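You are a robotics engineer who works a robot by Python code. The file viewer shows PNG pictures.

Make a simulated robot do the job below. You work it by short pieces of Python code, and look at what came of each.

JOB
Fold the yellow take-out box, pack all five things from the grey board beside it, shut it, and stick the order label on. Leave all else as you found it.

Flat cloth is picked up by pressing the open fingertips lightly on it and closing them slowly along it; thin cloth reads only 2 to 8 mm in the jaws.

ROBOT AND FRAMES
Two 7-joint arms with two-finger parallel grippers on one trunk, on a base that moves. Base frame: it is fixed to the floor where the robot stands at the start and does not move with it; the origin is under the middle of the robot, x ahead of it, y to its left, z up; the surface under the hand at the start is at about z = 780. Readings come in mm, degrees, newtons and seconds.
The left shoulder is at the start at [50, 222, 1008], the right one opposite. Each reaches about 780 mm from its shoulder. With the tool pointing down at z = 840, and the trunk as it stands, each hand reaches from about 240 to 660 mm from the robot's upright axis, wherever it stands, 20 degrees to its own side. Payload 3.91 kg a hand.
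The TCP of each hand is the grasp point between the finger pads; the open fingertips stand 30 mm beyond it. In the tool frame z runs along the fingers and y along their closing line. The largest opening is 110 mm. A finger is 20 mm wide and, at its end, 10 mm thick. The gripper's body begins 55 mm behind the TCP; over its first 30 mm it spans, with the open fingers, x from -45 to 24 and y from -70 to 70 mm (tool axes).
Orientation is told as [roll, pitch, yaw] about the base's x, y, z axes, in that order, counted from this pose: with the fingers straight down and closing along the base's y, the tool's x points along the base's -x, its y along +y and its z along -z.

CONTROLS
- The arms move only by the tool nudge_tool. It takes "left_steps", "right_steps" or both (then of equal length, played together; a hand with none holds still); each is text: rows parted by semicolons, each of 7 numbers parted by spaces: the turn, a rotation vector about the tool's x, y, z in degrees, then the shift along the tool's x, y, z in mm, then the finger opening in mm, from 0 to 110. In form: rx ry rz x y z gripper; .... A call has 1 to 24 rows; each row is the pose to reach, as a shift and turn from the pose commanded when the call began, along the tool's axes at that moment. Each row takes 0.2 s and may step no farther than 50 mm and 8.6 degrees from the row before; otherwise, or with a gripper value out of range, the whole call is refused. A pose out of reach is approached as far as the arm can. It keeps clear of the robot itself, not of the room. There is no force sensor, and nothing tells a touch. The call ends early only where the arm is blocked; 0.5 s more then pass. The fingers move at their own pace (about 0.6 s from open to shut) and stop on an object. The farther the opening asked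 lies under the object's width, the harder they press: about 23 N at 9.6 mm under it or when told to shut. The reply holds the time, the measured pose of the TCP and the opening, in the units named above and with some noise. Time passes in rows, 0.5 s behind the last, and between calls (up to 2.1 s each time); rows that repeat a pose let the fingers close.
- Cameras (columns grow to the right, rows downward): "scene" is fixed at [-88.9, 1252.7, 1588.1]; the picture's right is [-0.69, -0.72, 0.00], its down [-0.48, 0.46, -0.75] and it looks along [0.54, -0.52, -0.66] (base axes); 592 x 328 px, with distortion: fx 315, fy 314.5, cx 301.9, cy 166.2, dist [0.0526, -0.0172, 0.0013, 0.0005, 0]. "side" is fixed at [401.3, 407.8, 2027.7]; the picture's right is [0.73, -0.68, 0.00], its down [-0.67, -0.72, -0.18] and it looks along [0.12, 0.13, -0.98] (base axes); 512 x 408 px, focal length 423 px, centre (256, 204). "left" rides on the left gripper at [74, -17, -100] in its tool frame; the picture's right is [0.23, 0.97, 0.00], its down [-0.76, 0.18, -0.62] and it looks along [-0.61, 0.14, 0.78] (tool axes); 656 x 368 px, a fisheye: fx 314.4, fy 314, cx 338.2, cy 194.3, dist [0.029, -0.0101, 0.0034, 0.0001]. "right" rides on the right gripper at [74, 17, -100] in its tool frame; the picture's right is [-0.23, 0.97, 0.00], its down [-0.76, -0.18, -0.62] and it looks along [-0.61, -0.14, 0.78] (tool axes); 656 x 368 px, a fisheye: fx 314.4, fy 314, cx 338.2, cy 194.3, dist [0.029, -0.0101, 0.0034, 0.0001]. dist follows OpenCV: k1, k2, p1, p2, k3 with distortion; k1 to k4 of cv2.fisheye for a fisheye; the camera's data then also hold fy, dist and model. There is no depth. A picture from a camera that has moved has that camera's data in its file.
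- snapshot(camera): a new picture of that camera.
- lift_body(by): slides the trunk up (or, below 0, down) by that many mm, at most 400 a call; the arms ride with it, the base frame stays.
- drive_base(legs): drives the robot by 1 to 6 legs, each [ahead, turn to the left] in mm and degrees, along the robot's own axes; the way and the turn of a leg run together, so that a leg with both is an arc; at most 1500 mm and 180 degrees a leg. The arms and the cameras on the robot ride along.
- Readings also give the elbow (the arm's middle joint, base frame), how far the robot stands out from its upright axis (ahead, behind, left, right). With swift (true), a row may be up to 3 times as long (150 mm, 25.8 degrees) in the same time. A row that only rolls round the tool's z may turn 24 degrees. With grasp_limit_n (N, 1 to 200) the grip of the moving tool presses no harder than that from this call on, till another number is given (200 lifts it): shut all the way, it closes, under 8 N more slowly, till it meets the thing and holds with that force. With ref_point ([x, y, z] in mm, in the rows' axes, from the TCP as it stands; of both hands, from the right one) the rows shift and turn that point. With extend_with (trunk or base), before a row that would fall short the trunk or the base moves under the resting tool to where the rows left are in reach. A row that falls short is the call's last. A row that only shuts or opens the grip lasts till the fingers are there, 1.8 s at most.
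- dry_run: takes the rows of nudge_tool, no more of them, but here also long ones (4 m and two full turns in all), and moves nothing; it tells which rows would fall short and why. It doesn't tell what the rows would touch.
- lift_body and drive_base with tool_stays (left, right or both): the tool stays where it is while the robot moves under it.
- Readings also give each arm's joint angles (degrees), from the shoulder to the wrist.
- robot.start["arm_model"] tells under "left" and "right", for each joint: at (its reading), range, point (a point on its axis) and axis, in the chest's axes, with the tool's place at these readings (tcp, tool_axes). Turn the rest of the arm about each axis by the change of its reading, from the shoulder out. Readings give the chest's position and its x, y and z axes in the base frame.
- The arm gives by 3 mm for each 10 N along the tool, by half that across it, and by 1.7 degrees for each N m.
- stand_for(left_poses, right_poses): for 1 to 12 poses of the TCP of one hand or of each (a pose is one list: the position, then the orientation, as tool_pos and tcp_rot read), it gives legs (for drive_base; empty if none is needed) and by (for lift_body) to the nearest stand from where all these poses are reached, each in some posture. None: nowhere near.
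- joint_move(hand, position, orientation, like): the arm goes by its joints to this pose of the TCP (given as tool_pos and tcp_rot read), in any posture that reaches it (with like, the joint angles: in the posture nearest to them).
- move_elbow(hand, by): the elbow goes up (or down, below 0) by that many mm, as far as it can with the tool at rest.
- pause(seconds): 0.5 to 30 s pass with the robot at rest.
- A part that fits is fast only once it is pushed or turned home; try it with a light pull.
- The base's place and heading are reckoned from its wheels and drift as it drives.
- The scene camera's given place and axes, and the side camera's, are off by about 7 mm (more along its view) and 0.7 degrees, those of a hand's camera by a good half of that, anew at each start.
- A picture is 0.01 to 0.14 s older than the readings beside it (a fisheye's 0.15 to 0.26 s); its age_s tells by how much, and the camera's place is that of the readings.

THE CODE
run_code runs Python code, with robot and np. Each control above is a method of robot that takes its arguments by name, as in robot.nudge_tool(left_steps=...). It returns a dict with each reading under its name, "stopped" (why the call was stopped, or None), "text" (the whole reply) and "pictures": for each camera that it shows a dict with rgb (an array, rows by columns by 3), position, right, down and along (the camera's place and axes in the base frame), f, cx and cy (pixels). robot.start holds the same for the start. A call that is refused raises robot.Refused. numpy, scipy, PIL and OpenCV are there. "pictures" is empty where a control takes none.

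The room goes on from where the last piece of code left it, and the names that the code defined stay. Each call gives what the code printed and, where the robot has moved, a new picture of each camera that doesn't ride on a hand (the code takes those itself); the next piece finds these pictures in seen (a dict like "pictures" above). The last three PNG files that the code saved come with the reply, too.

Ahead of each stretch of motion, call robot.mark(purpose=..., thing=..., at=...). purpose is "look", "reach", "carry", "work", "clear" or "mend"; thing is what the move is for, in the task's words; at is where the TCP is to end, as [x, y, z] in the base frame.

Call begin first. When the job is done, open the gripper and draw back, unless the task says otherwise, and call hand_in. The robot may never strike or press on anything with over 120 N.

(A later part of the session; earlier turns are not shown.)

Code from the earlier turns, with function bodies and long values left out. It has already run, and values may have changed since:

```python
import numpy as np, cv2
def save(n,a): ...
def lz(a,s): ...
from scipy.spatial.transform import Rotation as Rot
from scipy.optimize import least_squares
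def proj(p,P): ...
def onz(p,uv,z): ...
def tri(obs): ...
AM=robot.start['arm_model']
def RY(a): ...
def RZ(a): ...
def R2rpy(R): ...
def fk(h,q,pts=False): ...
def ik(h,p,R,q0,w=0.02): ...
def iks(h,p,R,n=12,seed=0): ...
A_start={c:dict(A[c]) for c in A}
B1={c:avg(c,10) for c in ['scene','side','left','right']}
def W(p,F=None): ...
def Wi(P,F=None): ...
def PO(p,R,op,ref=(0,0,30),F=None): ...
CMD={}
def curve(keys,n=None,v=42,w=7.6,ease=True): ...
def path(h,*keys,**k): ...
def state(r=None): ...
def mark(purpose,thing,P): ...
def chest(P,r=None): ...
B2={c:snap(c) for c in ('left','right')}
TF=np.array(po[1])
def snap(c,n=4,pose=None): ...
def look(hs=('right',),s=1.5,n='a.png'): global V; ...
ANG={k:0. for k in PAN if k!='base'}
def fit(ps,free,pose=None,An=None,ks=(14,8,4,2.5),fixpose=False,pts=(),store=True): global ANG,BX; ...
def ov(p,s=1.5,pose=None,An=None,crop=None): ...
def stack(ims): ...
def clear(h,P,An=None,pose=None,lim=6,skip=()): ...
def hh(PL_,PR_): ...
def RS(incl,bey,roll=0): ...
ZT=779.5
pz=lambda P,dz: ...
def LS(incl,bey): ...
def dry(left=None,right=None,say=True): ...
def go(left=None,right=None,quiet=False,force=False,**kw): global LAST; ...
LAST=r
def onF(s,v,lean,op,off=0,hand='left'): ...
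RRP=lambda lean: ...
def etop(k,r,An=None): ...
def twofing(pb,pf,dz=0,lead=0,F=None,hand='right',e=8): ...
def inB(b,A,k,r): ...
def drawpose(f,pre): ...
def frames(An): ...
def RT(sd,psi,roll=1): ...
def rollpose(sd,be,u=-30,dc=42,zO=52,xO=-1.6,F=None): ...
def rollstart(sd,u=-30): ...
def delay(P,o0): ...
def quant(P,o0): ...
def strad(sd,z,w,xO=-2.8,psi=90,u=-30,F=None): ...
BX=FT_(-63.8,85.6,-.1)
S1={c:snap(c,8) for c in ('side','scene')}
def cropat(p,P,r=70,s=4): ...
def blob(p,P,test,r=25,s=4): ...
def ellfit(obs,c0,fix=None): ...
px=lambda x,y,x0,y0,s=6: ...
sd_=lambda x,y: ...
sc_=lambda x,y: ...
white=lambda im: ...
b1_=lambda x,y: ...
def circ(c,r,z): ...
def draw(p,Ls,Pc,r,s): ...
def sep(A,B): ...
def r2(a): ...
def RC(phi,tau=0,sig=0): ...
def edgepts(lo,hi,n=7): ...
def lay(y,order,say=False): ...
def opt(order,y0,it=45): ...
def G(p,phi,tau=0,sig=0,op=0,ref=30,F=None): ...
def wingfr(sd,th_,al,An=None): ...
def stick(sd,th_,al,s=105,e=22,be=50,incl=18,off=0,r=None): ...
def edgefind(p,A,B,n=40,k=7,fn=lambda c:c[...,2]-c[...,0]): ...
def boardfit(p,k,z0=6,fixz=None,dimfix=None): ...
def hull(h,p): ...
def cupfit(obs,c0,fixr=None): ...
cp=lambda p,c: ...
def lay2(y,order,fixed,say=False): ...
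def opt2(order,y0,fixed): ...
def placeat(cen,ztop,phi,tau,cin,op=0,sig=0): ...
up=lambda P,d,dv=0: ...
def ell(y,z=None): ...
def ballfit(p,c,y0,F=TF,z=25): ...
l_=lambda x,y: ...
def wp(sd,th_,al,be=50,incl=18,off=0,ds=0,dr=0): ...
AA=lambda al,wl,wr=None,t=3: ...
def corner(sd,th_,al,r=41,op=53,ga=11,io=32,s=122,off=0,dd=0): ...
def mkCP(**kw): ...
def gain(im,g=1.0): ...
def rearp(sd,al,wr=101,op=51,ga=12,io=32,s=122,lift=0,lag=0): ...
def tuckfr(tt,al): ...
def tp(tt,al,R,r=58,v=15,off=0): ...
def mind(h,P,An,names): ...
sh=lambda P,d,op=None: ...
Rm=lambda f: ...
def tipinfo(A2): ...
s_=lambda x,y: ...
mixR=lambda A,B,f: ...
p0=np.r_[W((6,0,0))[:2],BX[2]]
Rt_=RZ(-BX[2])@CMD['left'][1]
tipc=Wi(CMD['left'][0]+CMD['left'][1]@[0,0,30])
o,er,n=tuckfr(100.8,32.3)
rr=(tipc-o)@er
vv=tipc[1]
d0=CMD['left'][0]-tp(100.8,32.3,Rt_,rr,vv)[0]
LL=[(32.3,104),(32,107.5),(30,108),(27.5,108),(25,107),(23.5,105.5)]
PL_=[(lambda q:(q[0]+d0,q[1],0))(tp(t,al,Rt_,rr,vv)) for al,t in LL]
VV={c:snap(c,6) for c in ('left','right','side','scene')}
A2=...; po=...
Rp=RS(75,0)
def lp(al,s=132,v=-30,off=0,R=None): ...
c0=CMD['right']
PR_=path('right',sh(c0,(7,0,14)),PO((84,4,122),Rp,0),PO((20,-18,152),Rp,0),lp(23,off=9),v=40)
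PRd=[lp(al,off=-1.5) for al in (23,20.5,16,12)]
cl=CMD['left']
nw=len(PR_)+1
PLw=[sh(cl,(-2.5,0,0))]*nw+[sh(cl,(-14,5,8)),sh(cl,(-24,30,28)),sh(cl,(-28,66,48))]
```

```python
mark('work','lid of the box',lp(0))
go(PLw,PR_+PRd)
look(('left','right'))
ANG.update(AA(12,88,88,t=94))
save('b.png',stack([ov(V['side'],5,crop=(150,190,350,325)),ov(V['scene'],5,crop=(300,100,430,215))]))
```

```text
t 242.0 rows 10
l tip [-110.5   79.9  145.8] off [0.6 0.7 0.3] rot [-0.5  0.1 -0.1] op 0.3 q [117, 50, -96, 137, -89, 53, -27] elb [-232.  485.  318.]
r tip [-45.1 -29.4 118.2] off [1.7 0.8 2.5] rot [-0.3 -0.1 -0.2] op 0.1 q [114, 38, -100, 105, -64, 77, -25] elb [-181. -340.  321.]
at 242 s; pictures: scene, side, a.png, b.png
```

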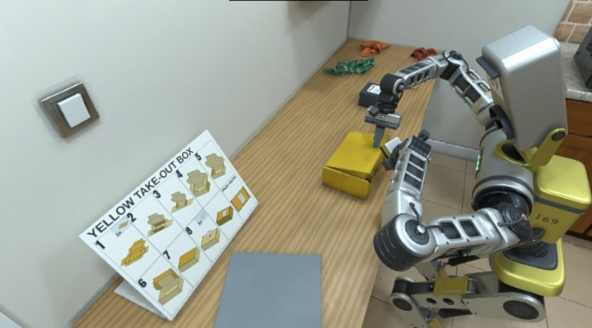

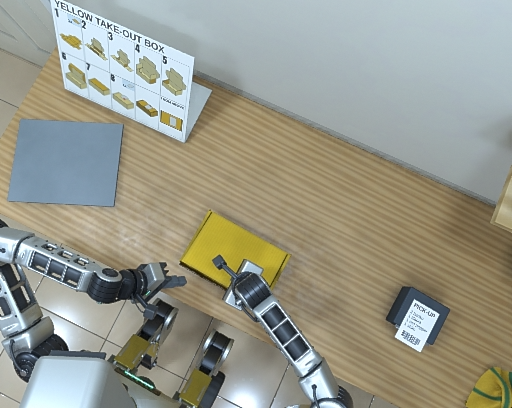

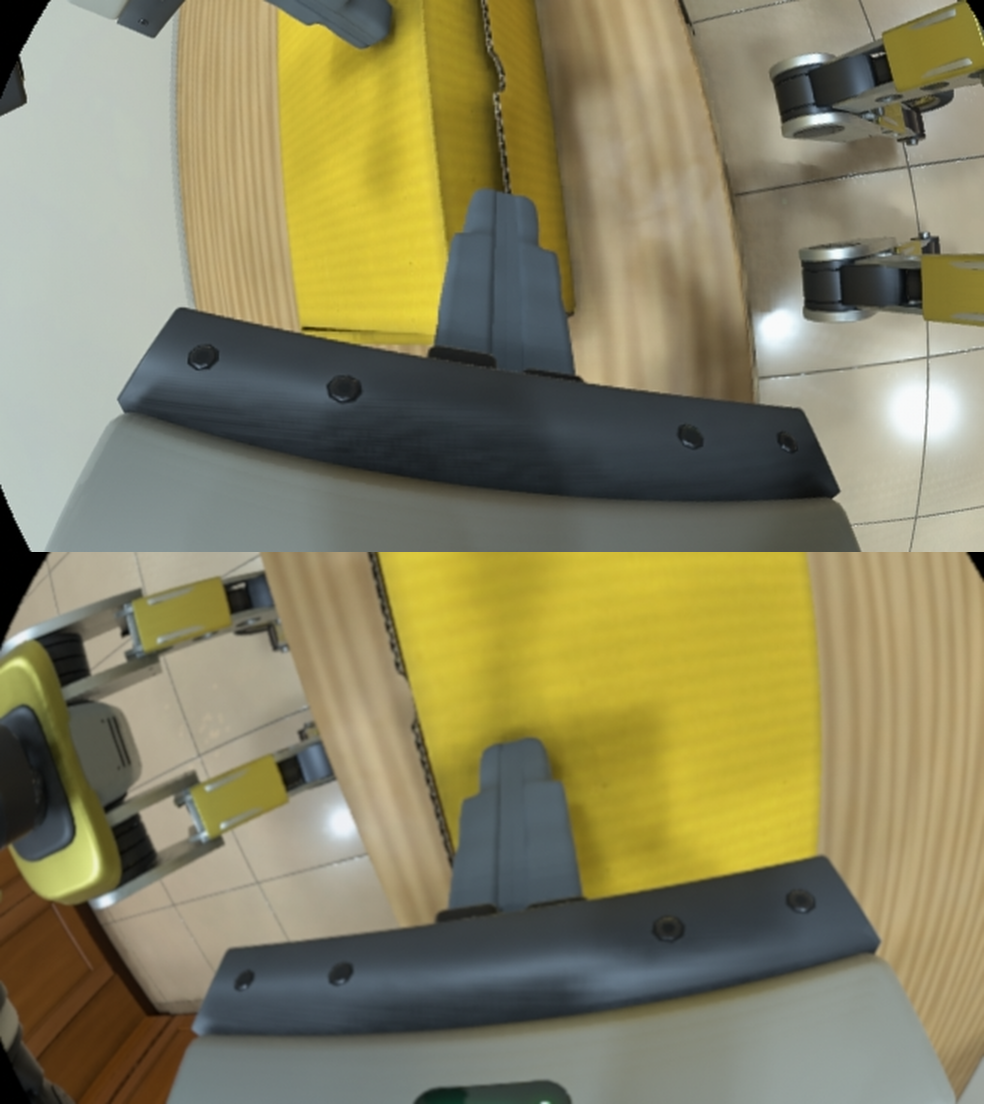

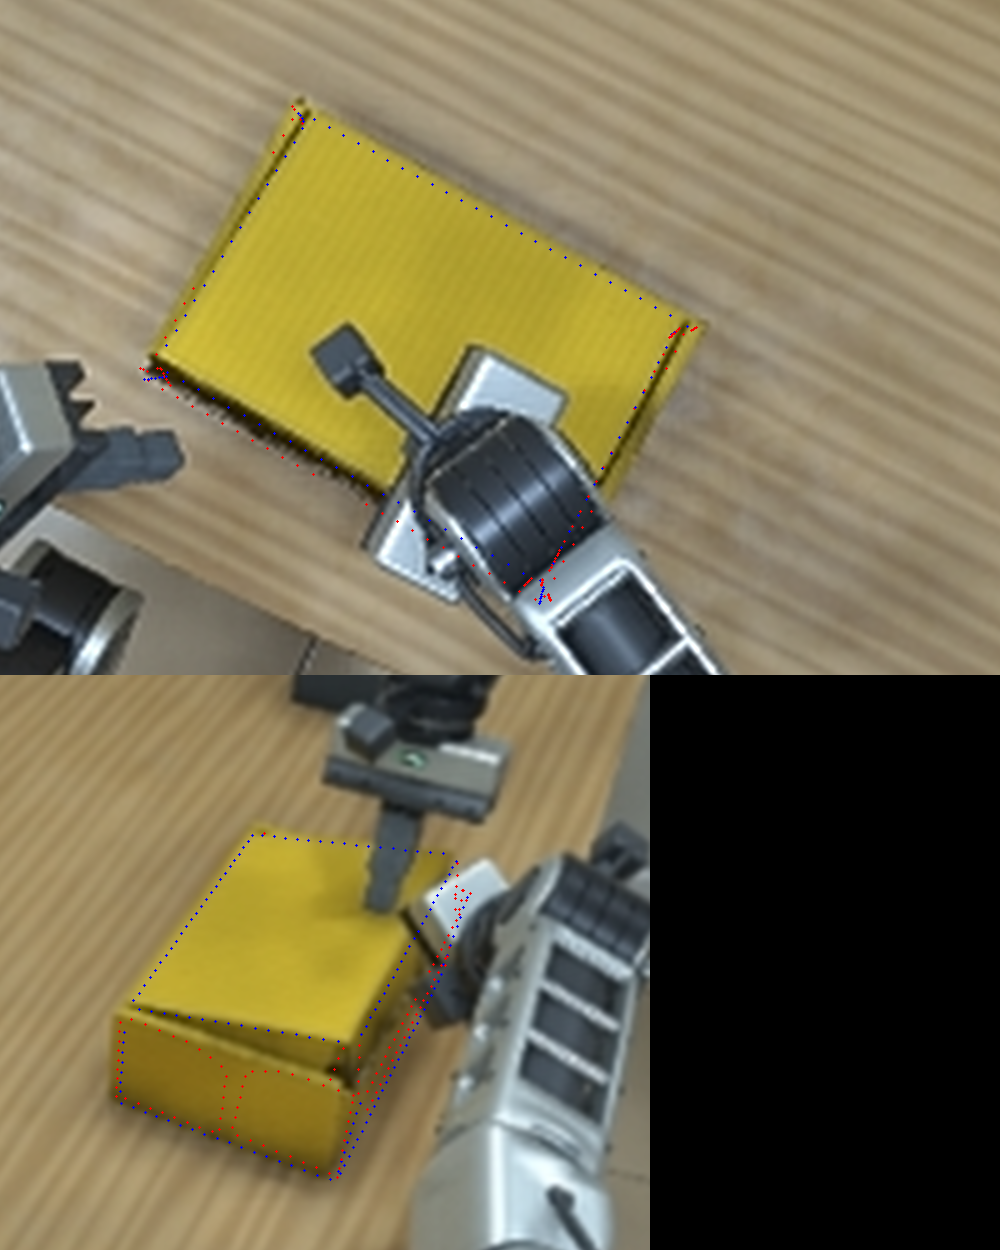

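```python
PRd=[lp(al,off=-1.5) for al in (8.5,4.5,1.5,-.5,-1.5)]
go(right=PRd)
look(('left','right'))
BX[:2]=W((4.5,0,0))[:2];ANG.update(AA(0,88,88,t=89))
save('b.png',stack([ov(V['side'],5,crop=(150,190,350,325)),ov(V['scene'],5,crop=(300,100,430,215))]))
```

```text
t 243.1 rows 5
l tip [-110.6   79.5  145.7] off [0.5 0.4 0.2] rot [-0.5  0.1 -0.1] op 0.3 q [117, 50, -96, 137, -89, 53, -27] elb [-232.  485.  318.]
r tip [-49.3 -29.4  85.4] off [1.3 0.8 2.1] rot [-0.3 -0.1 -0.1] op 0.1 q [111, 39, -102, 108, -68, 73, -24] elb [-175. -343.  308.]
at 243 s; pictures: scene, side, a.png, b.png
```

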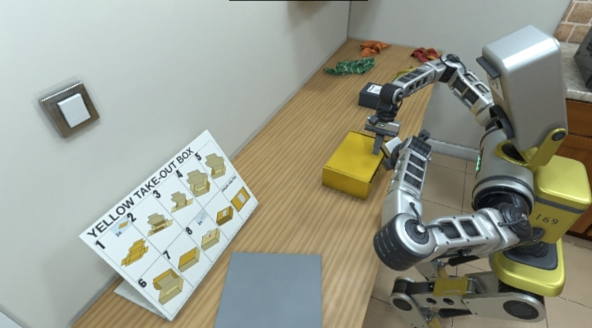

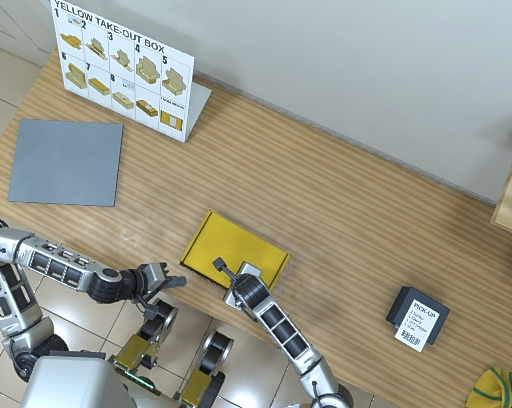

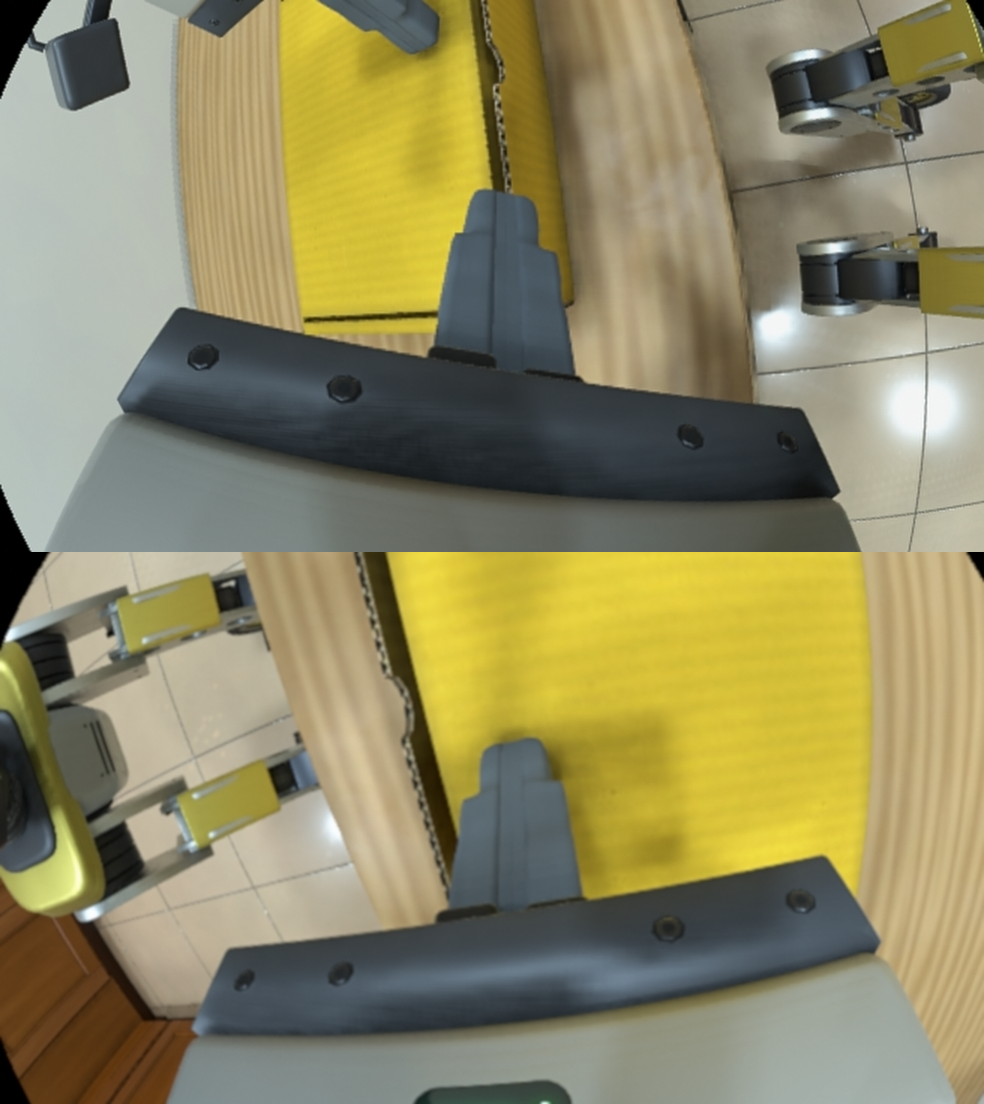

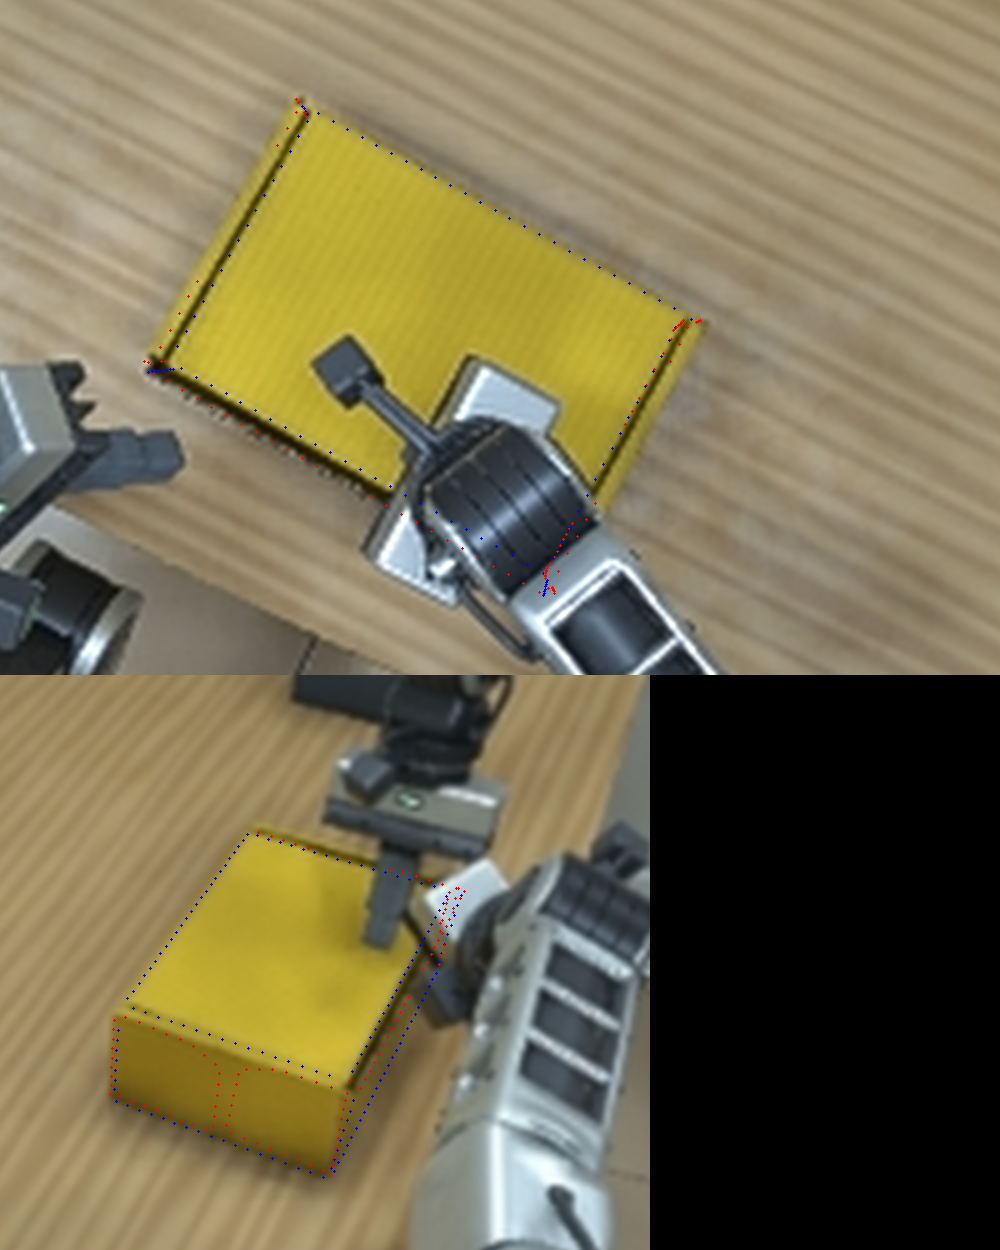

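```python
S3={c:snap(c,10) for c in ('side','scene')}
Cl=W((10,-430,60),TF)
save('a.png',np.hstack([cropat(S3['side'],Cl,42,9),np.pad(cropat(VV['scene'],Cl,21,18),((0,0),(0,0),(0,0)))[:756]]))
print(proj(A_start['right'],Cl),Wi(A_start['right']['position'],TF),proj(B1['right'],Cl),proj(B2['right'],Cl))
save('b.png',lz(A_start['right']['rgb'],1.5))
```

```text
side 372 281 (84, 84, 3) [ -76.   10. 1244.]
scene 358 71 (42, 42, 3) [-222.  979.  805.]
[[408.63668241 252.23367829]] [-287.59766543 -334.85262634  317.3       ] [[ -7.45686454 207.08487348]] [[442.26235274 331.15225486]]
at 243 s; pictures: a.png, b.png
```

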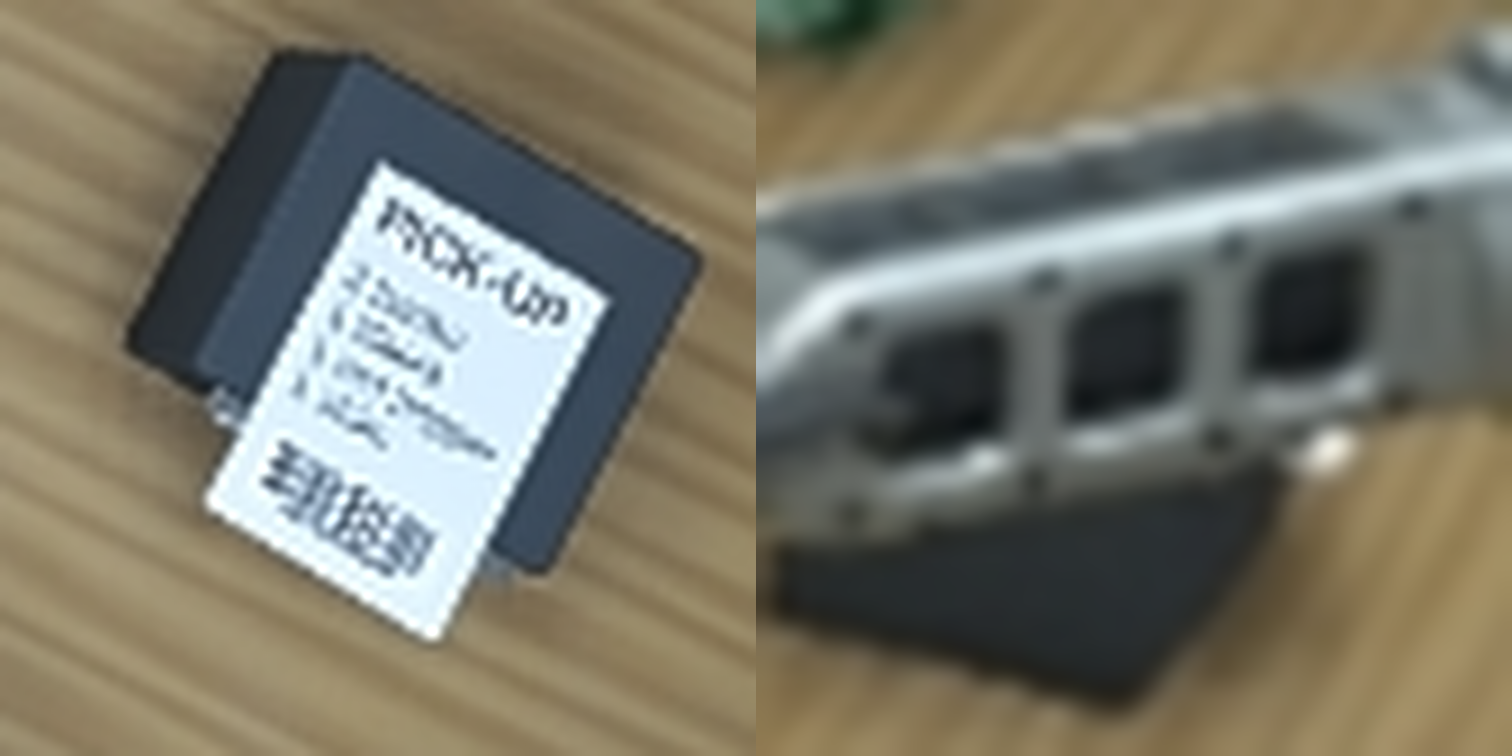

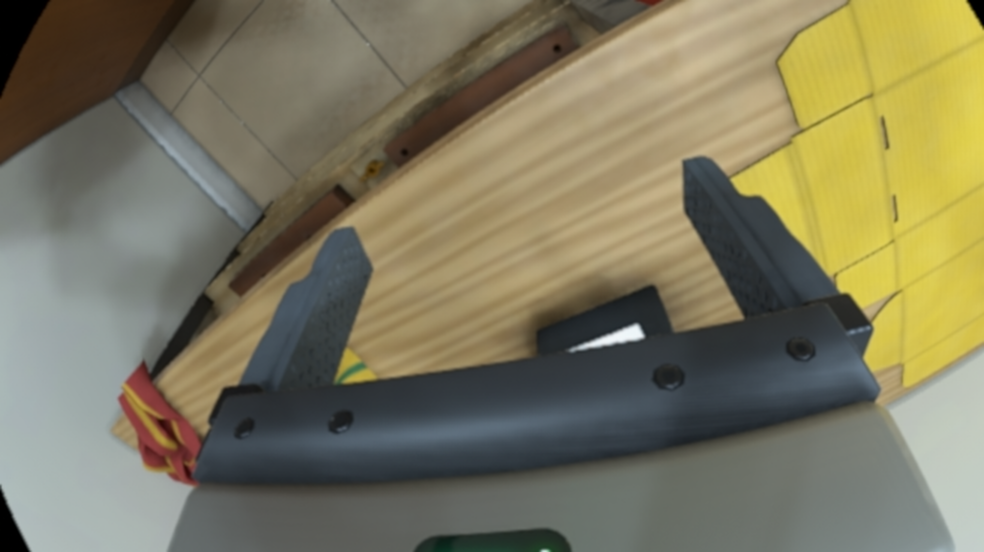

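```python
save('a.png',cropat(S1['scene'],Cl,22,20))
for q in ((378,161),(612,298),(433,645),(203,506),(360,52),(705,258),(545,577),(195,365),(125,345),(275,48),(215,390),(235,425),(490,580)):
    print(q,[Wi(onz(S3['side'],px(*q,372,281,9),ZT+z)[0],TF)[:2].round(1).tolist() for z in (0,70,85)])
```

```text
scene 357 70 (44, 44, 3) [-222.  979.  805.]
(378, 161) [[77.9, -423.4], [69.2, -399.1], [67.3, -393.9]]
(612, 298) [[70.2, -506.4], [61.9, -477.3], [60.2, -471.1]]
(433, 645) [[-52.6, -493.4], [-53.9, -465.2], [-54.2, -459.1]]
(203, 506) [[-44.7, -412.7], [-46.4, -388.9], [-46.8, -383.8]]
(360, 52) [[107.3, -405.6], [96.9, -382.2], [94.7, -377.2]]
(705, 258) [[94.5, -528.7], [84.9, -498.4], [82.8, -491.9]]
(545, 577) [[-18.5, -517.8], [-21.7, -488.1], [-22.4, -481.8]]
(195, 365) [[-5.9, -394.3], [-9.8, -371.5], [-10.7, -366.7]]
(125, 345) [[-9.7, -371.9], [-13.5, -350.4], [-14.3, -345.8]]
(275, 48) [[96.7, -380.4], [87.0, -358.5], [84.9, -353.8]]
(215, 390) [[-10.3, -402.9], [-14.0, -379.7], [-14.8, -374.7]]
(235, 425) [[-17.5, -412.6], [-20.8, -388.8], [-21.5, -383.8]]
(490, 580) [[-26.7, -502.5], [-29.5, -473.7], [-30.1, -467.5]]
at 243 s; pictures: a.png
```

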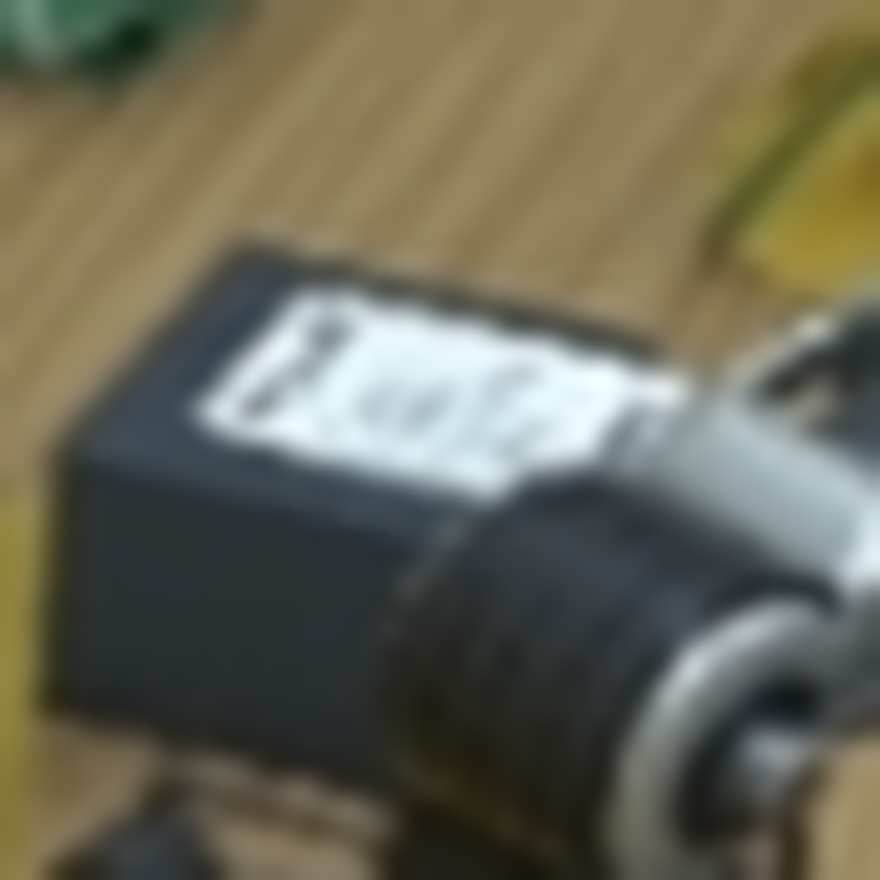

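```python
for a,b in (((378,161),(335,108)),((612,298),(360,72)),((433,645),(476,101)),((203,506),(458,134))):
    X,e=tri([(S3['side'],px(*a,372,281,9)),(S1['scene'],px(*b,300,70,5))]);print(Wi(X,TF).round(1),e)
def RH(yaw,pitch,side):
    "tool pointing along yaw, pitched down; jaws one above the other; camera to the left (+1) or right (-1)"
    a=np.array([np.cos(np.radians(pitch)),0,-np.sin(np.radians(pitch))]);x=np.array([0,side,0.]);return RZ(yaw)@np.c_[x,np.cross(a,x),a]
print(Wi([*BX[:2],ZT],TF),BX[2]-TF[2])
for side in (1,-1):
  for yaw,pit in ((-5.5,0),(-5.5,15),(20,0)):
    g=PO((-35,-428.5,70),RH(yaw,pit,side),0,F=TF);p=PO((-41,0,99),RH(yaw+5.5,pit+8,side),0)
    for n,P in (('grasp',g),('place',p)):
        s=iks('right',*chest(P),n=8);print(side,yaw,pit,n,[(round(m),q.round().astype(int).tolist(),Wi(np.array(LAST['chest position'])+np.array(LAST['chest axes']).T@e,TF).round().tolist()) for m,q,e in s[:2]])
```

```text
[  67.6 -398.2   72.9] [array([-0.1,  0.4]), array([-0.3, -0. ])]
[  62.4 -474.9   75.5] [array([ 0.1, -0.4]), array([0.2, 0. ])]
[ -53.5 -463.1   74.8] [array([ 0. , -0.2]), array([0.1, 0. ])]
[ -49.6 -386.7   77.7] [array([-0.3,  1.1]), array([-0.7, -0.1])]
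[-41.64757114  88.33233736   0.        ] -3.397982353267132
1 -5.5 0 grasp [(48, [67, 96, -99, 93, 89, 33, 92], [-493.0, -359.0, 225.0]), (47, [68, 96, -100, 93, -91, -33, -88], [-493.0, -359.0, 225.0])]
1 -5.5 0 place [(7, [33, 18, -70, 137, 140, 99, -32], [-307.0, -146.0, -16.0]), (5, [-15, -18, -41, 137, -52, -52, 105], [-517.0, 44.0, -50.0])]
1 -5.5 15 grasp [(48, [-15, 52, 35, 96, -103, 35, -113], [-505.0, -303.0, 52.0]), (48, [-9, 48, 36, 96, -106, 41, -115], [-492.0, -289.0, 32.0])]
1 -5.5 15 place [(6, [15, -5, -47, 138, -39, -97, 115], [-373.0, -25.0, -58.0]), (3, [37, 12, -60, 138, 158, 112, -40], [-280.0, -114.0, -5.0])]
1 20 0 grasp [(29, [73, 87, -106, 64, 38, 56, 143], [-450.0, -360.0, 208.0]), (21, [65, 87, -98, 64, -143, -56, -36], [-451.0, -359.0, 207.0])]
1 20 0 place []
-1 -5.5 0 grasp [(51, [-13, 44, 34, 93, -77, 23, 35], [-507.0, -276.0, 20.0]), (51, [-15, 46, 33, 93, -74, 21, 33], [-511.0, -282.0, 28.0])]
-1 -5.5 0 place [(7, [7, 4, -52, 137, -51, -77, -53], [-417.0, -68.0, -71.0]), (7, [-7, -9, -44, 137, -53, -61, -66], [-485.0, 1.0, -67.0])]
-1 -5.5 15 grasp [(48, [-6, 45, 37, 96, -108, 44, 63], [-483.0, -280.0, 21.0]), (47, [6, 34, 43, 96, -117, 58, 56], [-435.0, -241.0, -14.0])]
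-1 -5.5 15 place [(6, [30, 7, -56, 138, -27, -109, -47], [-305.0, -92.0, -27.0]), (6, [105, 17, -111, 138, -149, 106, -148], [-187.0, -147.0, 292.0])]
-1 20 0 grasp [(60, [22, 87, -51, 64, 32, 55, -34], [-456.0, -359.0, 198.0]), (55, [2, 54, 27, 64, -48, 60, 6], [-455.0, -309.0, 57.0])]
-1 20 0 place []
at 243 s; pictures: none, as the robot has not moved
```

```python
def chestz(P,dz):
    r=dict(LAST);r['chest position']=list(np.array(LAST['chest position'])+[0,0,dz]);return chest(P,r)
g=PO((-35,-428.5,72),RH(-5.5,0,1),0,F=TF);p=PO((-41,0,99),RH(0,7,1),0);lpz=G((30,0,86),-70,15,0,0)
for dz in (100,150,200):
    for n,h,P in (('grasp','right',g),('place','right',p),('press','left',lpz)):
        s=iks(h,*chestz(P,dz),n=14);print(dz,n,[(round(m),q.round().astype(int).tolist(),Wi(np.array(LAST['chest position'])+[0,0,dz]+np.array(LAST['chest axes']).T@e,TF).round().tolist()) for m,q,e in s[:3]])
def pose6(P): return [float(x) for x in np.r_[P[0],R2rpy(P[1])].round(1)]
print(robot.stand_for(right_poses=[pose6(g),pose6(p)]))
```

```text
100 grasp [(65, [12, 82, -56, 79, -95, -44, -86], [-457.0, -356.0, 271.0]), (65, [9, 82, -52, 79, 84, 43, 94], [-458.0, -355.0, 269.0]), (64, [31, 83, -77, 79, -92, -46, -87], [-448.0, -357.0, 279.0])]
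100 place [(19, [-3, 12, -52, 125, -62, -62, 148], [-471.0, -108.0, 29.0]), (19, [35, 26, -87, 125, 133, 95, -8], [-310.0, -184.0, 99.0]), (10, [18, 23, -71, 125, -54, -82, 162], [-375.0, -167.0, 59.0])]
100 press [(34, [91, 11, -96, 78, -87, 70, -3], [-144.0, 404.0, 325.0]), (34, [82, 11, -84, 78, -97, 78, -4], [-146.0, 404.0, 286.0]), (34, [92, 11, -98, 78, -85, 68, -4], [-144.0, 403.0, 333.0])]
150 grasp [(63, [33, 75, -84, 69, -93, -52, -84], [-427.0, -347.0, 295.0]), (61, [11, 73, -54, 69, -103, -45, -83], [-448.0, -343.0, 276.0]), (59, [35, 76, -88, 69, 88, 52, 96], [-424.0, -348.0, 297.0])]
150 place [(24, [33, 26, -91, 117, 130, 91, 0], [-321.0, -184.0, 142.0]), (11, [-2, 16, -55, 117, -67, -61, 161], [-467.0, -128.0, 83.0]), (6, [-29, -17, -26, 117, -77, -19, 141], [-581.0, 37.0, 118.0])]
150 press [(34, [80, 11, -90, 77, -98, 71, -4], [-148.0, 402.0, 323.0]), (34, [80, 11, -90, 77, -98, 71, -4], [-148.0, 402.0, 323.0]), (33, [71, 10, -76, 77, -109, 80, -7], [-159.0, 398.0, 279.0])]
200 grasp [(54, [3, 58, -33, 56, 51, 42, 108], [-451.0, -311.0, 260.0]), (54, [15, 64, -59, 56, -110, -49, -78], [-430.0, -324.0, 285.0]), (54, [34, 66, -92, 56, -93, -58, -80], [-401.0, -330.0, 308.0])]
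200 place [(27, [30, 25, -93, 108, 126, 88, 8], [-332.0, -178.0, 183.0]), (12, [-26, -11, -26, 108, 84, 22, -13], [-572.0, 9.0, 154.0]), (5, [-24, -8, -28, 108, -93, -25, 167], [-567.0, -6.0, 149.0])]
200 press [(32, [67, 9, -80, 73, -111, 74, -8], [-165.0, 395.0, 312.0]), (32, [81, 9, -101, 73, -94, 61, -5], [-148.0, 393.0, 371.0]), (31, [84, 8, -106, 73, -89, 57, -5], [-145.0, 389.0, 387.0])]
{'stopped': None, 'text': 'legs: []\nby: 0.0', 'legs': [], 'by': 0.0, 'pictures': {}}
at 243 s; pictures: scene, side
```

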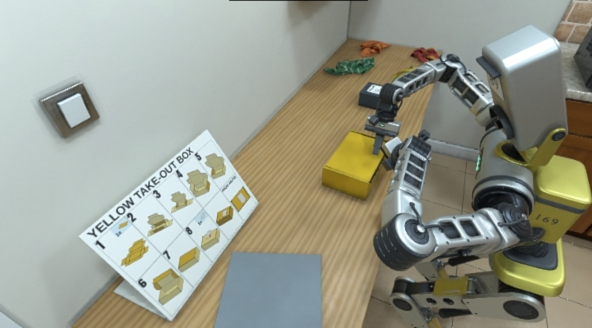

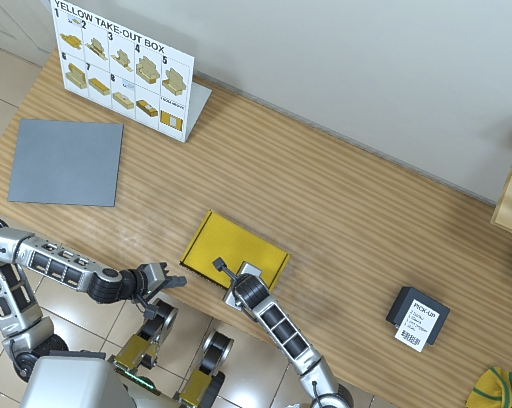

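```python
lo_,hi_=np.array(AM['right']['range']).T;print(AM['right']['range'])
def track(P,q,dz=0):
    mm=99;em=0;st=0
    for p in P:
        q2,e=ik('right',*chestz(p,dz),q,w=.02);st=max(st,abs(q2-q).max());q=q2;mm=min(mm,np.minimum(q-lo_,hi_-q).min());em=max(em,e)
    return q,round(mm),round(em,1),round(st)
def RHl(yl,pitch,rel): return RZ(yl)@RY(pitch)@RH(rel,0,1)
print((RY(7)@[1,0,0]).round(2))
q0=np.array(LAST['right_joint angles'])
for rel in (0,15,25,35):
    g=PO((-37,-424,72),RHl(-5.5,0,rel),30,F=TF);gp=(g[0]-45*g[1][:,2],g[1],30)
    c0=CMD['right'];Rr=RZ(-TF[2])@c0[1];Rg=RZ(-TF[2])@g[1]
    P=path('right',pz(c0,45),PO((-75,-170,150),RZ(12)@mixR(Rr,Rg,.55),20,F=TF),PO((-95,-390,100),RZ(4)@mixR(Rr,Rg,.95),30,F=TF),gp,g)
    q,m,e,s=track(P,q0);print('rel',rel,'grasp',q.round(),m,e,s,len(P),dry(None,P,False))
    for dz in (0,100,150,200):
        p=PO((-41,4,99),RHl(0,7,rel),0);g2=pz(g,max(dz,50));q1=q if dz else track([pz(g,25),g2],q)[0]
        P2=curve([g2,PO((-60,-200,max(150,60+dz*.7)),RHl(0,3,rel),0),pz(p,25),p]);q2,m,e,s=track(P2,q1,dz);print('   dz',dz,q2.round(),m,e,s)
```

```text
[[-66.0, 170.0], [-23.0, 147.0], [-147.0, 147.0], [2.0, 144.0], [-164.0, 164.0], [-115.0, 115.0], [-172.0, 172.0]]
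[ 0.99  0.   -0.12]
rel 0 grasp [ 168.  138. -145.   94.  -82.   25. -142.] 2 0.0 16 19 True
   dz 0 [ 121.   -7. -134.  136. -148.  109.   65.] 2 93.6 100
   dz 100 [ -34.  -21.  -20.  123. -162.    5. -136.] 2 99.7 156
   dz 150 [ -32.  -21.  -21.  113. -128.   -9. -170.] 2 108.5 154
   dz 200 [ -30.  -21.  -19.  106. -126.  -11. -170.] 2 116.7 152
rel 15 grasp [ 168.  131. -145.   83.  -55.   41. -164.] 2 8.7 15 20 True
   dz 0 [ -22.  -21.  -17.  142. -162.   42. -127.] 2 75.3 151
   dz 100 [  63.   34. -114.  130.  -36.  -90. -166.] 2 20.4 59
   dz 150 [  65.   29. -124.  122.  -39.  -92. -155.] 2 51.0 84
   dz 200 [  59.   27. -126.  112.  -43.  -90. -150.] 2 58.8 89
dry 20 right hand would fall short: row 19, 20 (row 19: joint 1, 7 at its end (1 is at the shoulder); short by 19.0 mm and 0.0 degrees; another posture of the arm reaches the last pose; with extend_with the robot looks for a place from which the rows are in reach)
rel 25 grasp [ 168.  127. -145.   78.  -49.   50. -168.] 2 24.3 15 20 False
   dz 0 [ -16.  -21.  -14.  142. -162.   53. -124.] 2 50.1 134
   dz 100 [  77.   37. -128.  131.  -39.  -81. -153.] 2 44.1 76
   dz 150 [  69.   35. -129.  123.  -45.  -80. -150.] 2 60.6 86
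   dz 200 [  58.   35. -123.  113.  -53.  -75. -148.] 2 97.0 98
dry 21 right hand would fall short: row 18, 19, 20, 21 (row 18: joint 1, 3, 7 at its end (1 is at the shoulder); short by 5.0 mm and 0.0 degrees; another posture of the arm reaches the last pose; with extend_with the robot looks for a place from which the rows are in reach)
rel 35 grasp [ 168.  124. -145.   74.  -46.   58. -169.] 2 43.6 21 21 False
   dz 0 [  -1.   17.  -22.  142. -162.   48.  -84.] 2 25.9 126
   dz 100 [  82.   42. -133.  130.  -47.  -67. -145.] 2 60.8 83
   dz 150 [  71.   41. -129.  121.  -55.  -65. -143.] 2 78.5 90
   dz 200 [  62.   39. -127.  111.  -61.  -64. -139.] 2 90.8 93
at 243 s; pictures: scene, side
```

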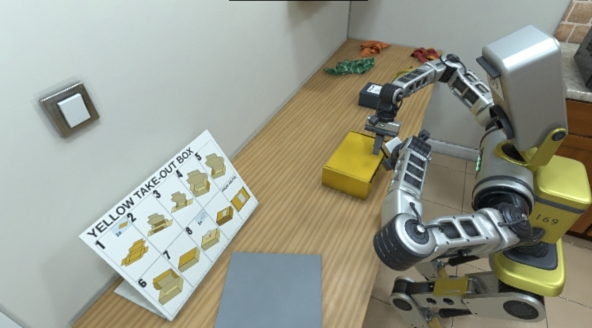

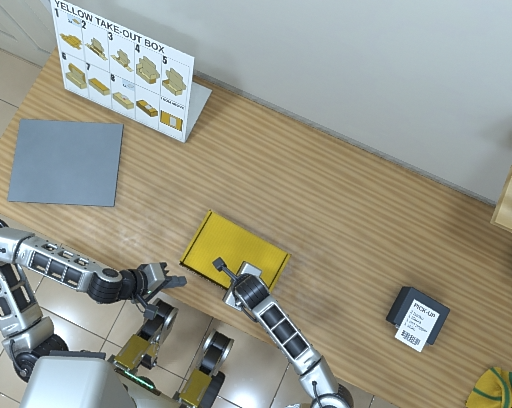

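```python
def ik2(h,p,R,q0,qm,w=.02,w2=.01):
    lo,hi=np.array(AM[h]['range']).T
    def f(q):
        T,Rt=fk(h,q);m=np.minimum(q-lo,hi-q);return np.r_[T-p,3*np.degrees(Rot.from_matrix(Rt@R.T).as_rotvec()),w*(q-q0),w2*np.maximum(0,35-m)]
    s=least_squares(f,np.clip(q0,lo+2.1,hi-2.1),bounds=(lo+2,hi-2),max_nfev=60);return s.x,np.linalg.norm(s.fun[:6])
def track(P,q,dz=0,say=False):
    mm=99;em=0;st=0
    for p in P:
        q2,e=ik2('right',*chestz(p,dz),q,None);st=max(st,abs(q2-q).max());q=q2;mm=min(mm,np.minimum(q-lo_,hi_-q).min());em=max(em,e)
        if say: print('     ',q.round())
    return q,round(mm),round(em,1),round(st)
def RHl(yl,pitch,rel,side=-1): return RZ(yl)@RY(pitch)@RH(rel,0,side)
Rch=np.array(LAST['chest axes']).T;pch=np.array(LAST['chest position'])
for rel in (0,12,24):
    g=PO((-37,-424,72),RHl(-5.5,0,rel),30,F=TF);q,e=ik2('right',*chestz(g,0),np.array([60,90,-95,85,-100,-35,100.]),None);print('rel',rel,'grasp',q.round(),round(e,1))
    for dz in (0,80,150):
        p=PO((-41,4,99),RHl(0,7,rel),0);g2=pz(g,max(dz,50));q1=q if dz else track([pz(g,25),g2],q)[0]
        P2=curve([g2,PO((-60,-200,max(150,60+dz*.7)),RHl(0,3,rel),0),pz(p,25),p]);q2,m,e,s=track(P2,q1,dz);print('   dz',dz,q2.round(),m,e,s,Wi(pch+[0,0,dz]+Rch@fk('right',q2,True)[2][3],TF).round())
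```

```text
rel 0 grasp [ 61.  97. -94.  94. -89. -33.  90.] 0.0
   dz 0 [ 28.  16. -67. 136. -44. -94. -36.] 2 68.6 25 [-326. -133.  -31.]
   dz 80 [ 26.  23. -76. 127. -50. -89. -18.] 2 26.2 15 [-343. -168.   53.]
   dz 150 [ 39.  25. -97. 116. -47. -96.   3.] 4 0.0 12 [-299. -179.  155.]
rel 12 grasp [  59.   95.  -92.   83. -121.  -39.  122.] 0.0
   dz 0 [ 32.  29. -67. 142. -31. -84. -28.] 2 63.3 28 [-320. -198.    0.]
   dz 80 [ 33.  35. -82. 132. -43. -79. -10.] 2 22.4 15 [-331. -223.   91.]
   dz 150 [  45.   34. -103.  121.  -46.  -84.   10.] 6 0.0 12 [-292. -220.  188.]
rel 24 grasp [  62.   89.  -94.   68. -142.  -53.  141.] 0.0
   dz 0 [ 42.  43. -73. 142. -24. -68. -15.] 2 46.9 46 [-317. -260.   56.]
   dz 80 [ 49.  46. -95. 134. -39. -68.   4.] 2 11.1 15 [-308. -269.  156.]
   dz 150 [  52.   41. -109.  122.  -50.  -70.   19.] 9 0.0 12 [-292. -253.  224.]
at 243 s; pictures: none, as the robot has not moved
```

```python
ch0=np.array(LAST['chest position']);mark('clear','lid of the box',pz(CMD['right'],160))
r=robot.lift_body(by=160);LAST=r;print(r['stopped'],r['chest position'],r['chest axes'],r['robot x, y, heading'])
dch=np.array(r['chest position'])-ch0;print(dch)
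for h in CMD: CMD[h]=(CMD[h][0]+dch,CMD[h][1],CMD[h][2])
state()
look(('left','right'))
po,A2=fit([V['side'],V['scene']],['lid'],store=False,ks=(8,4,2.5));print(Wi([*po[:2],ZT]).round(1),round(po[2]-BX[2],2))
save('b.png',stack([lz(V['side']['rgb'][190:325,150:350],5),lz(V['scene']['rgb'][100:215,300:430],5)]))
```

```text
None [-49.9, 396.3, 1163.6] [[0.9499, 0.3125, -0.0001], [-0.3125, 0.9499, 0.0], [0.0001, 0.0, 1.0]] [-51.9, 396.3, 18.2]
[1.000e-01 1.000e+00 1.607e+02]
l tip [-116.4   81.   304.6] off [-1.2  1.  -1.7] rot [-0.7  0.2 -0.1] op 0.3 q [118, 50, -97, 137, -89, 52, -27] elb [-232.  488.  478.]
r tip [-55.3 -29.2 242.6] off [-0.5  0.1 -1.4] rot [-0.4  0.1  0. ] op 0.1 q [112, 39, -103, 108, -68, 72, -24] elb [-185. -345.  472.]
['si', 'sc'] [31, 116] T [-41.4  86.1] -3.79 [] {'lid': (91.4, 32)} med 0.75
[ 0.4 -2.2  0. ] -0.39
at 246 s; pictures: scene, side, a.png, b.png
```

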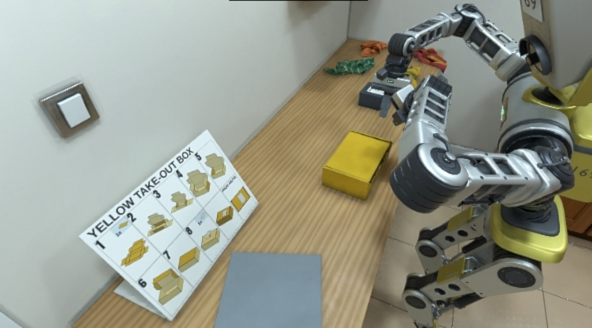

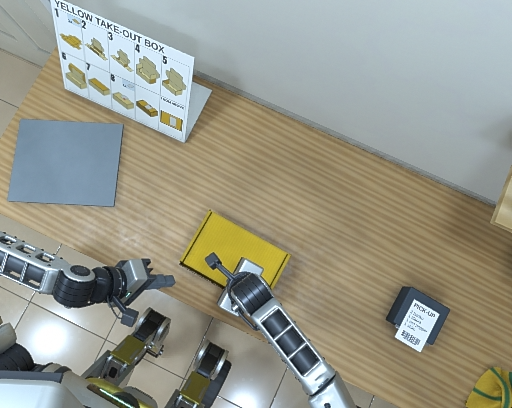

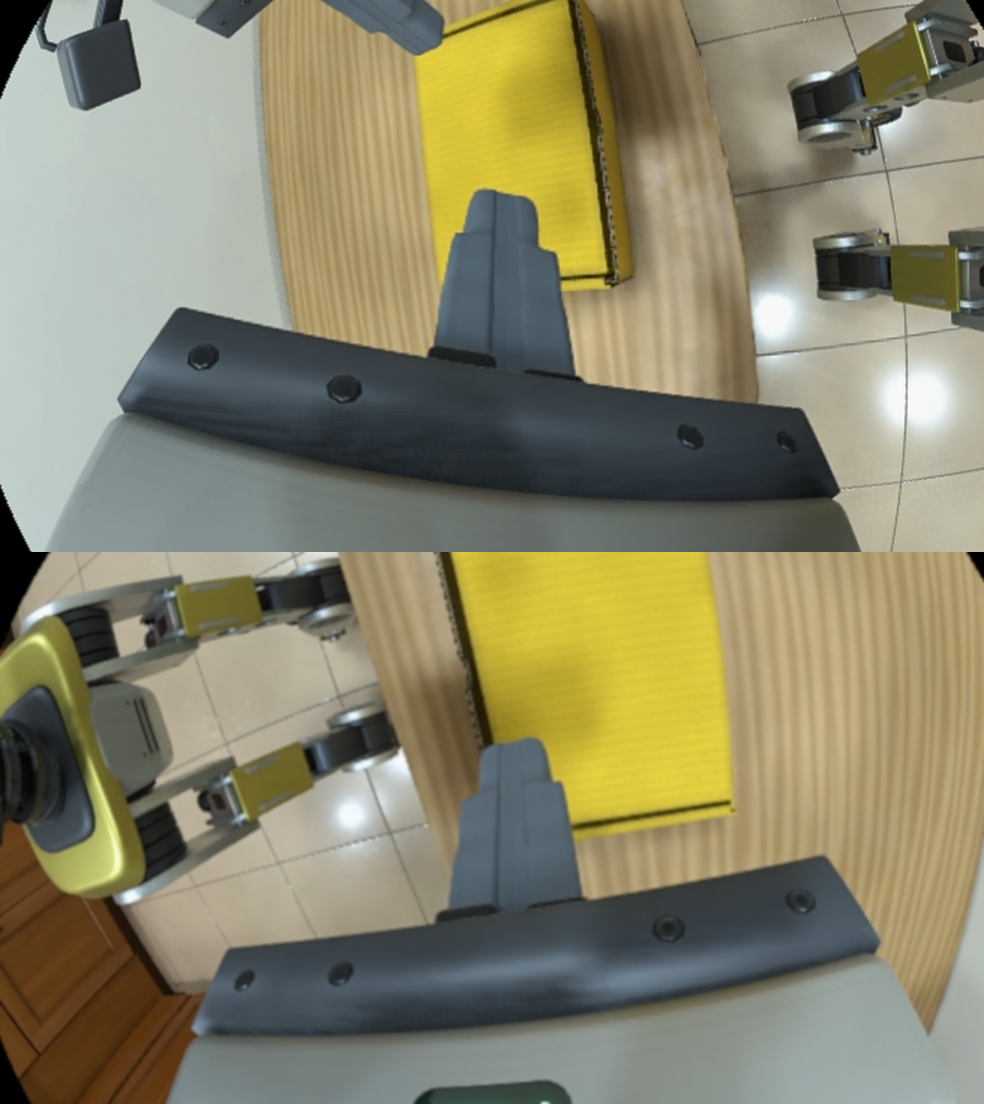

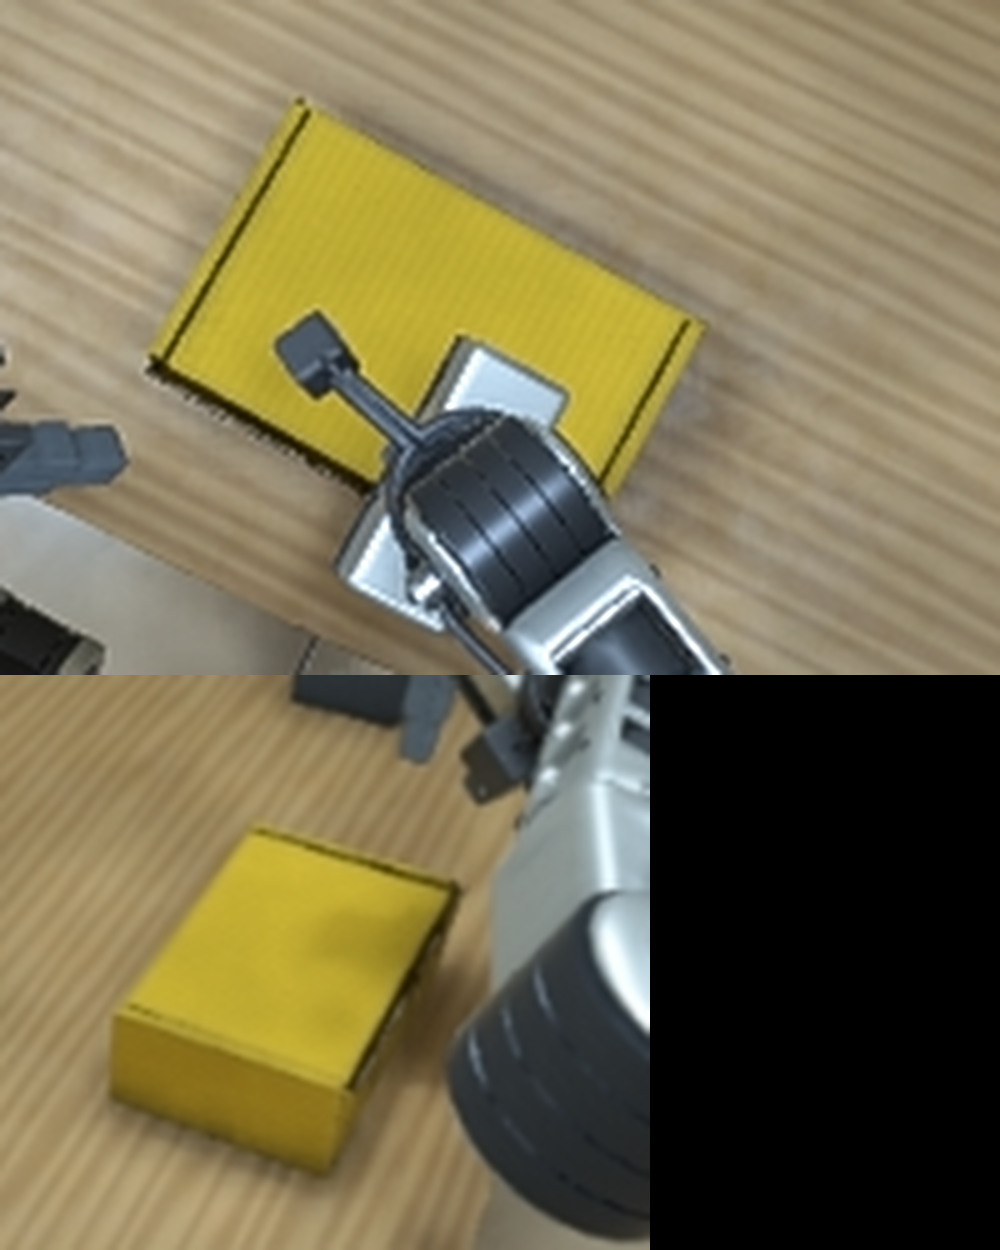

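```python
BX[:]=np.r_[W((0,-1,0))[:2],BX[2]-.2];ANG.update(AA(-.7,88,88,t=88))
REL=8;Rg=RHl(-5.5,0,REL)
g=PO((-34,-428,73),Rg,32,F=TF);gp=(g[0]-42*g[1][:,2],g[1],32);gq=pz((g[0]-70*g[1][:,2],g[1],32),22)
Rch=np.array(LAST['chest axes']).T;pch=np.array(LAST['chest position']);q0=np.array(LAST['right_joint angles'])
q1,e=ik2('right',*chest(gq),np.array([45,78,-90,75,-100,-48,100.]),None);print(q1.round(),e)
def fkw(h,q): T,R=fk(h,q);return pch+Rch@T,Rch@R
e0=CMD['right'][0]-fkw('right',q0)[0];keys=[]
for f in np.linspace(0,1,7)[1:-1]:
    T,R=fkw('right',q0+f*(q1-q0));keys.append((T+(1-f)*e0,R,32*min(1,f*1.5)));print(Wi(T+R@[0,0,30],TF).round(),(RZ(-TF[2])@R[:,2]).round(2))
PR_=quant(path('right',*keys,gq,gp,v=46,w=8.2),0);PR_=[(p[0],p[1],32 if p[2]>27 else p[2]) for p in PR_];print(len(PR_))
pl_=PO((-41,0,99),RHl(0,7,REL),0);P2=curve([g,pz(g,50),PO((-15,-260,150),RHl(0,3,REL),0),pz(pl_,30),pl_])
dry(None,PR_);dry(None,PR_[2::3]+[gp,g]+P2[1::2]+[pl_])
print(track(PR_+[g]+P2,q0))
```

```text
[  35.   84.  -97.   72. -101.  -64.  106.] 0.004291790834745491
[-15.  57. 204.] [ 0.22  0.53 -0.82]
[ 54.  -7. 158.] [ 0.51  0.58 -0.64]
[  83. -117.  109.] [ 0.76  0.43 -0.48]
[  58. -245.   72.] [ 0.92  0.22 -0.32]
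[ -12. -357.   67.] [ 0.99  0.06 -0.16]
30
dry 30 every row is in reach
dry 22 every row is in reach
(array([ 40.2351197 ,  31.94099737, -99.67062145, 118.4309237 ,
       -48.47705009, -86.15684382,   8.45190626]), 12, np.float64(0.1), 22)
at 246 s; pictures: scene, side
```

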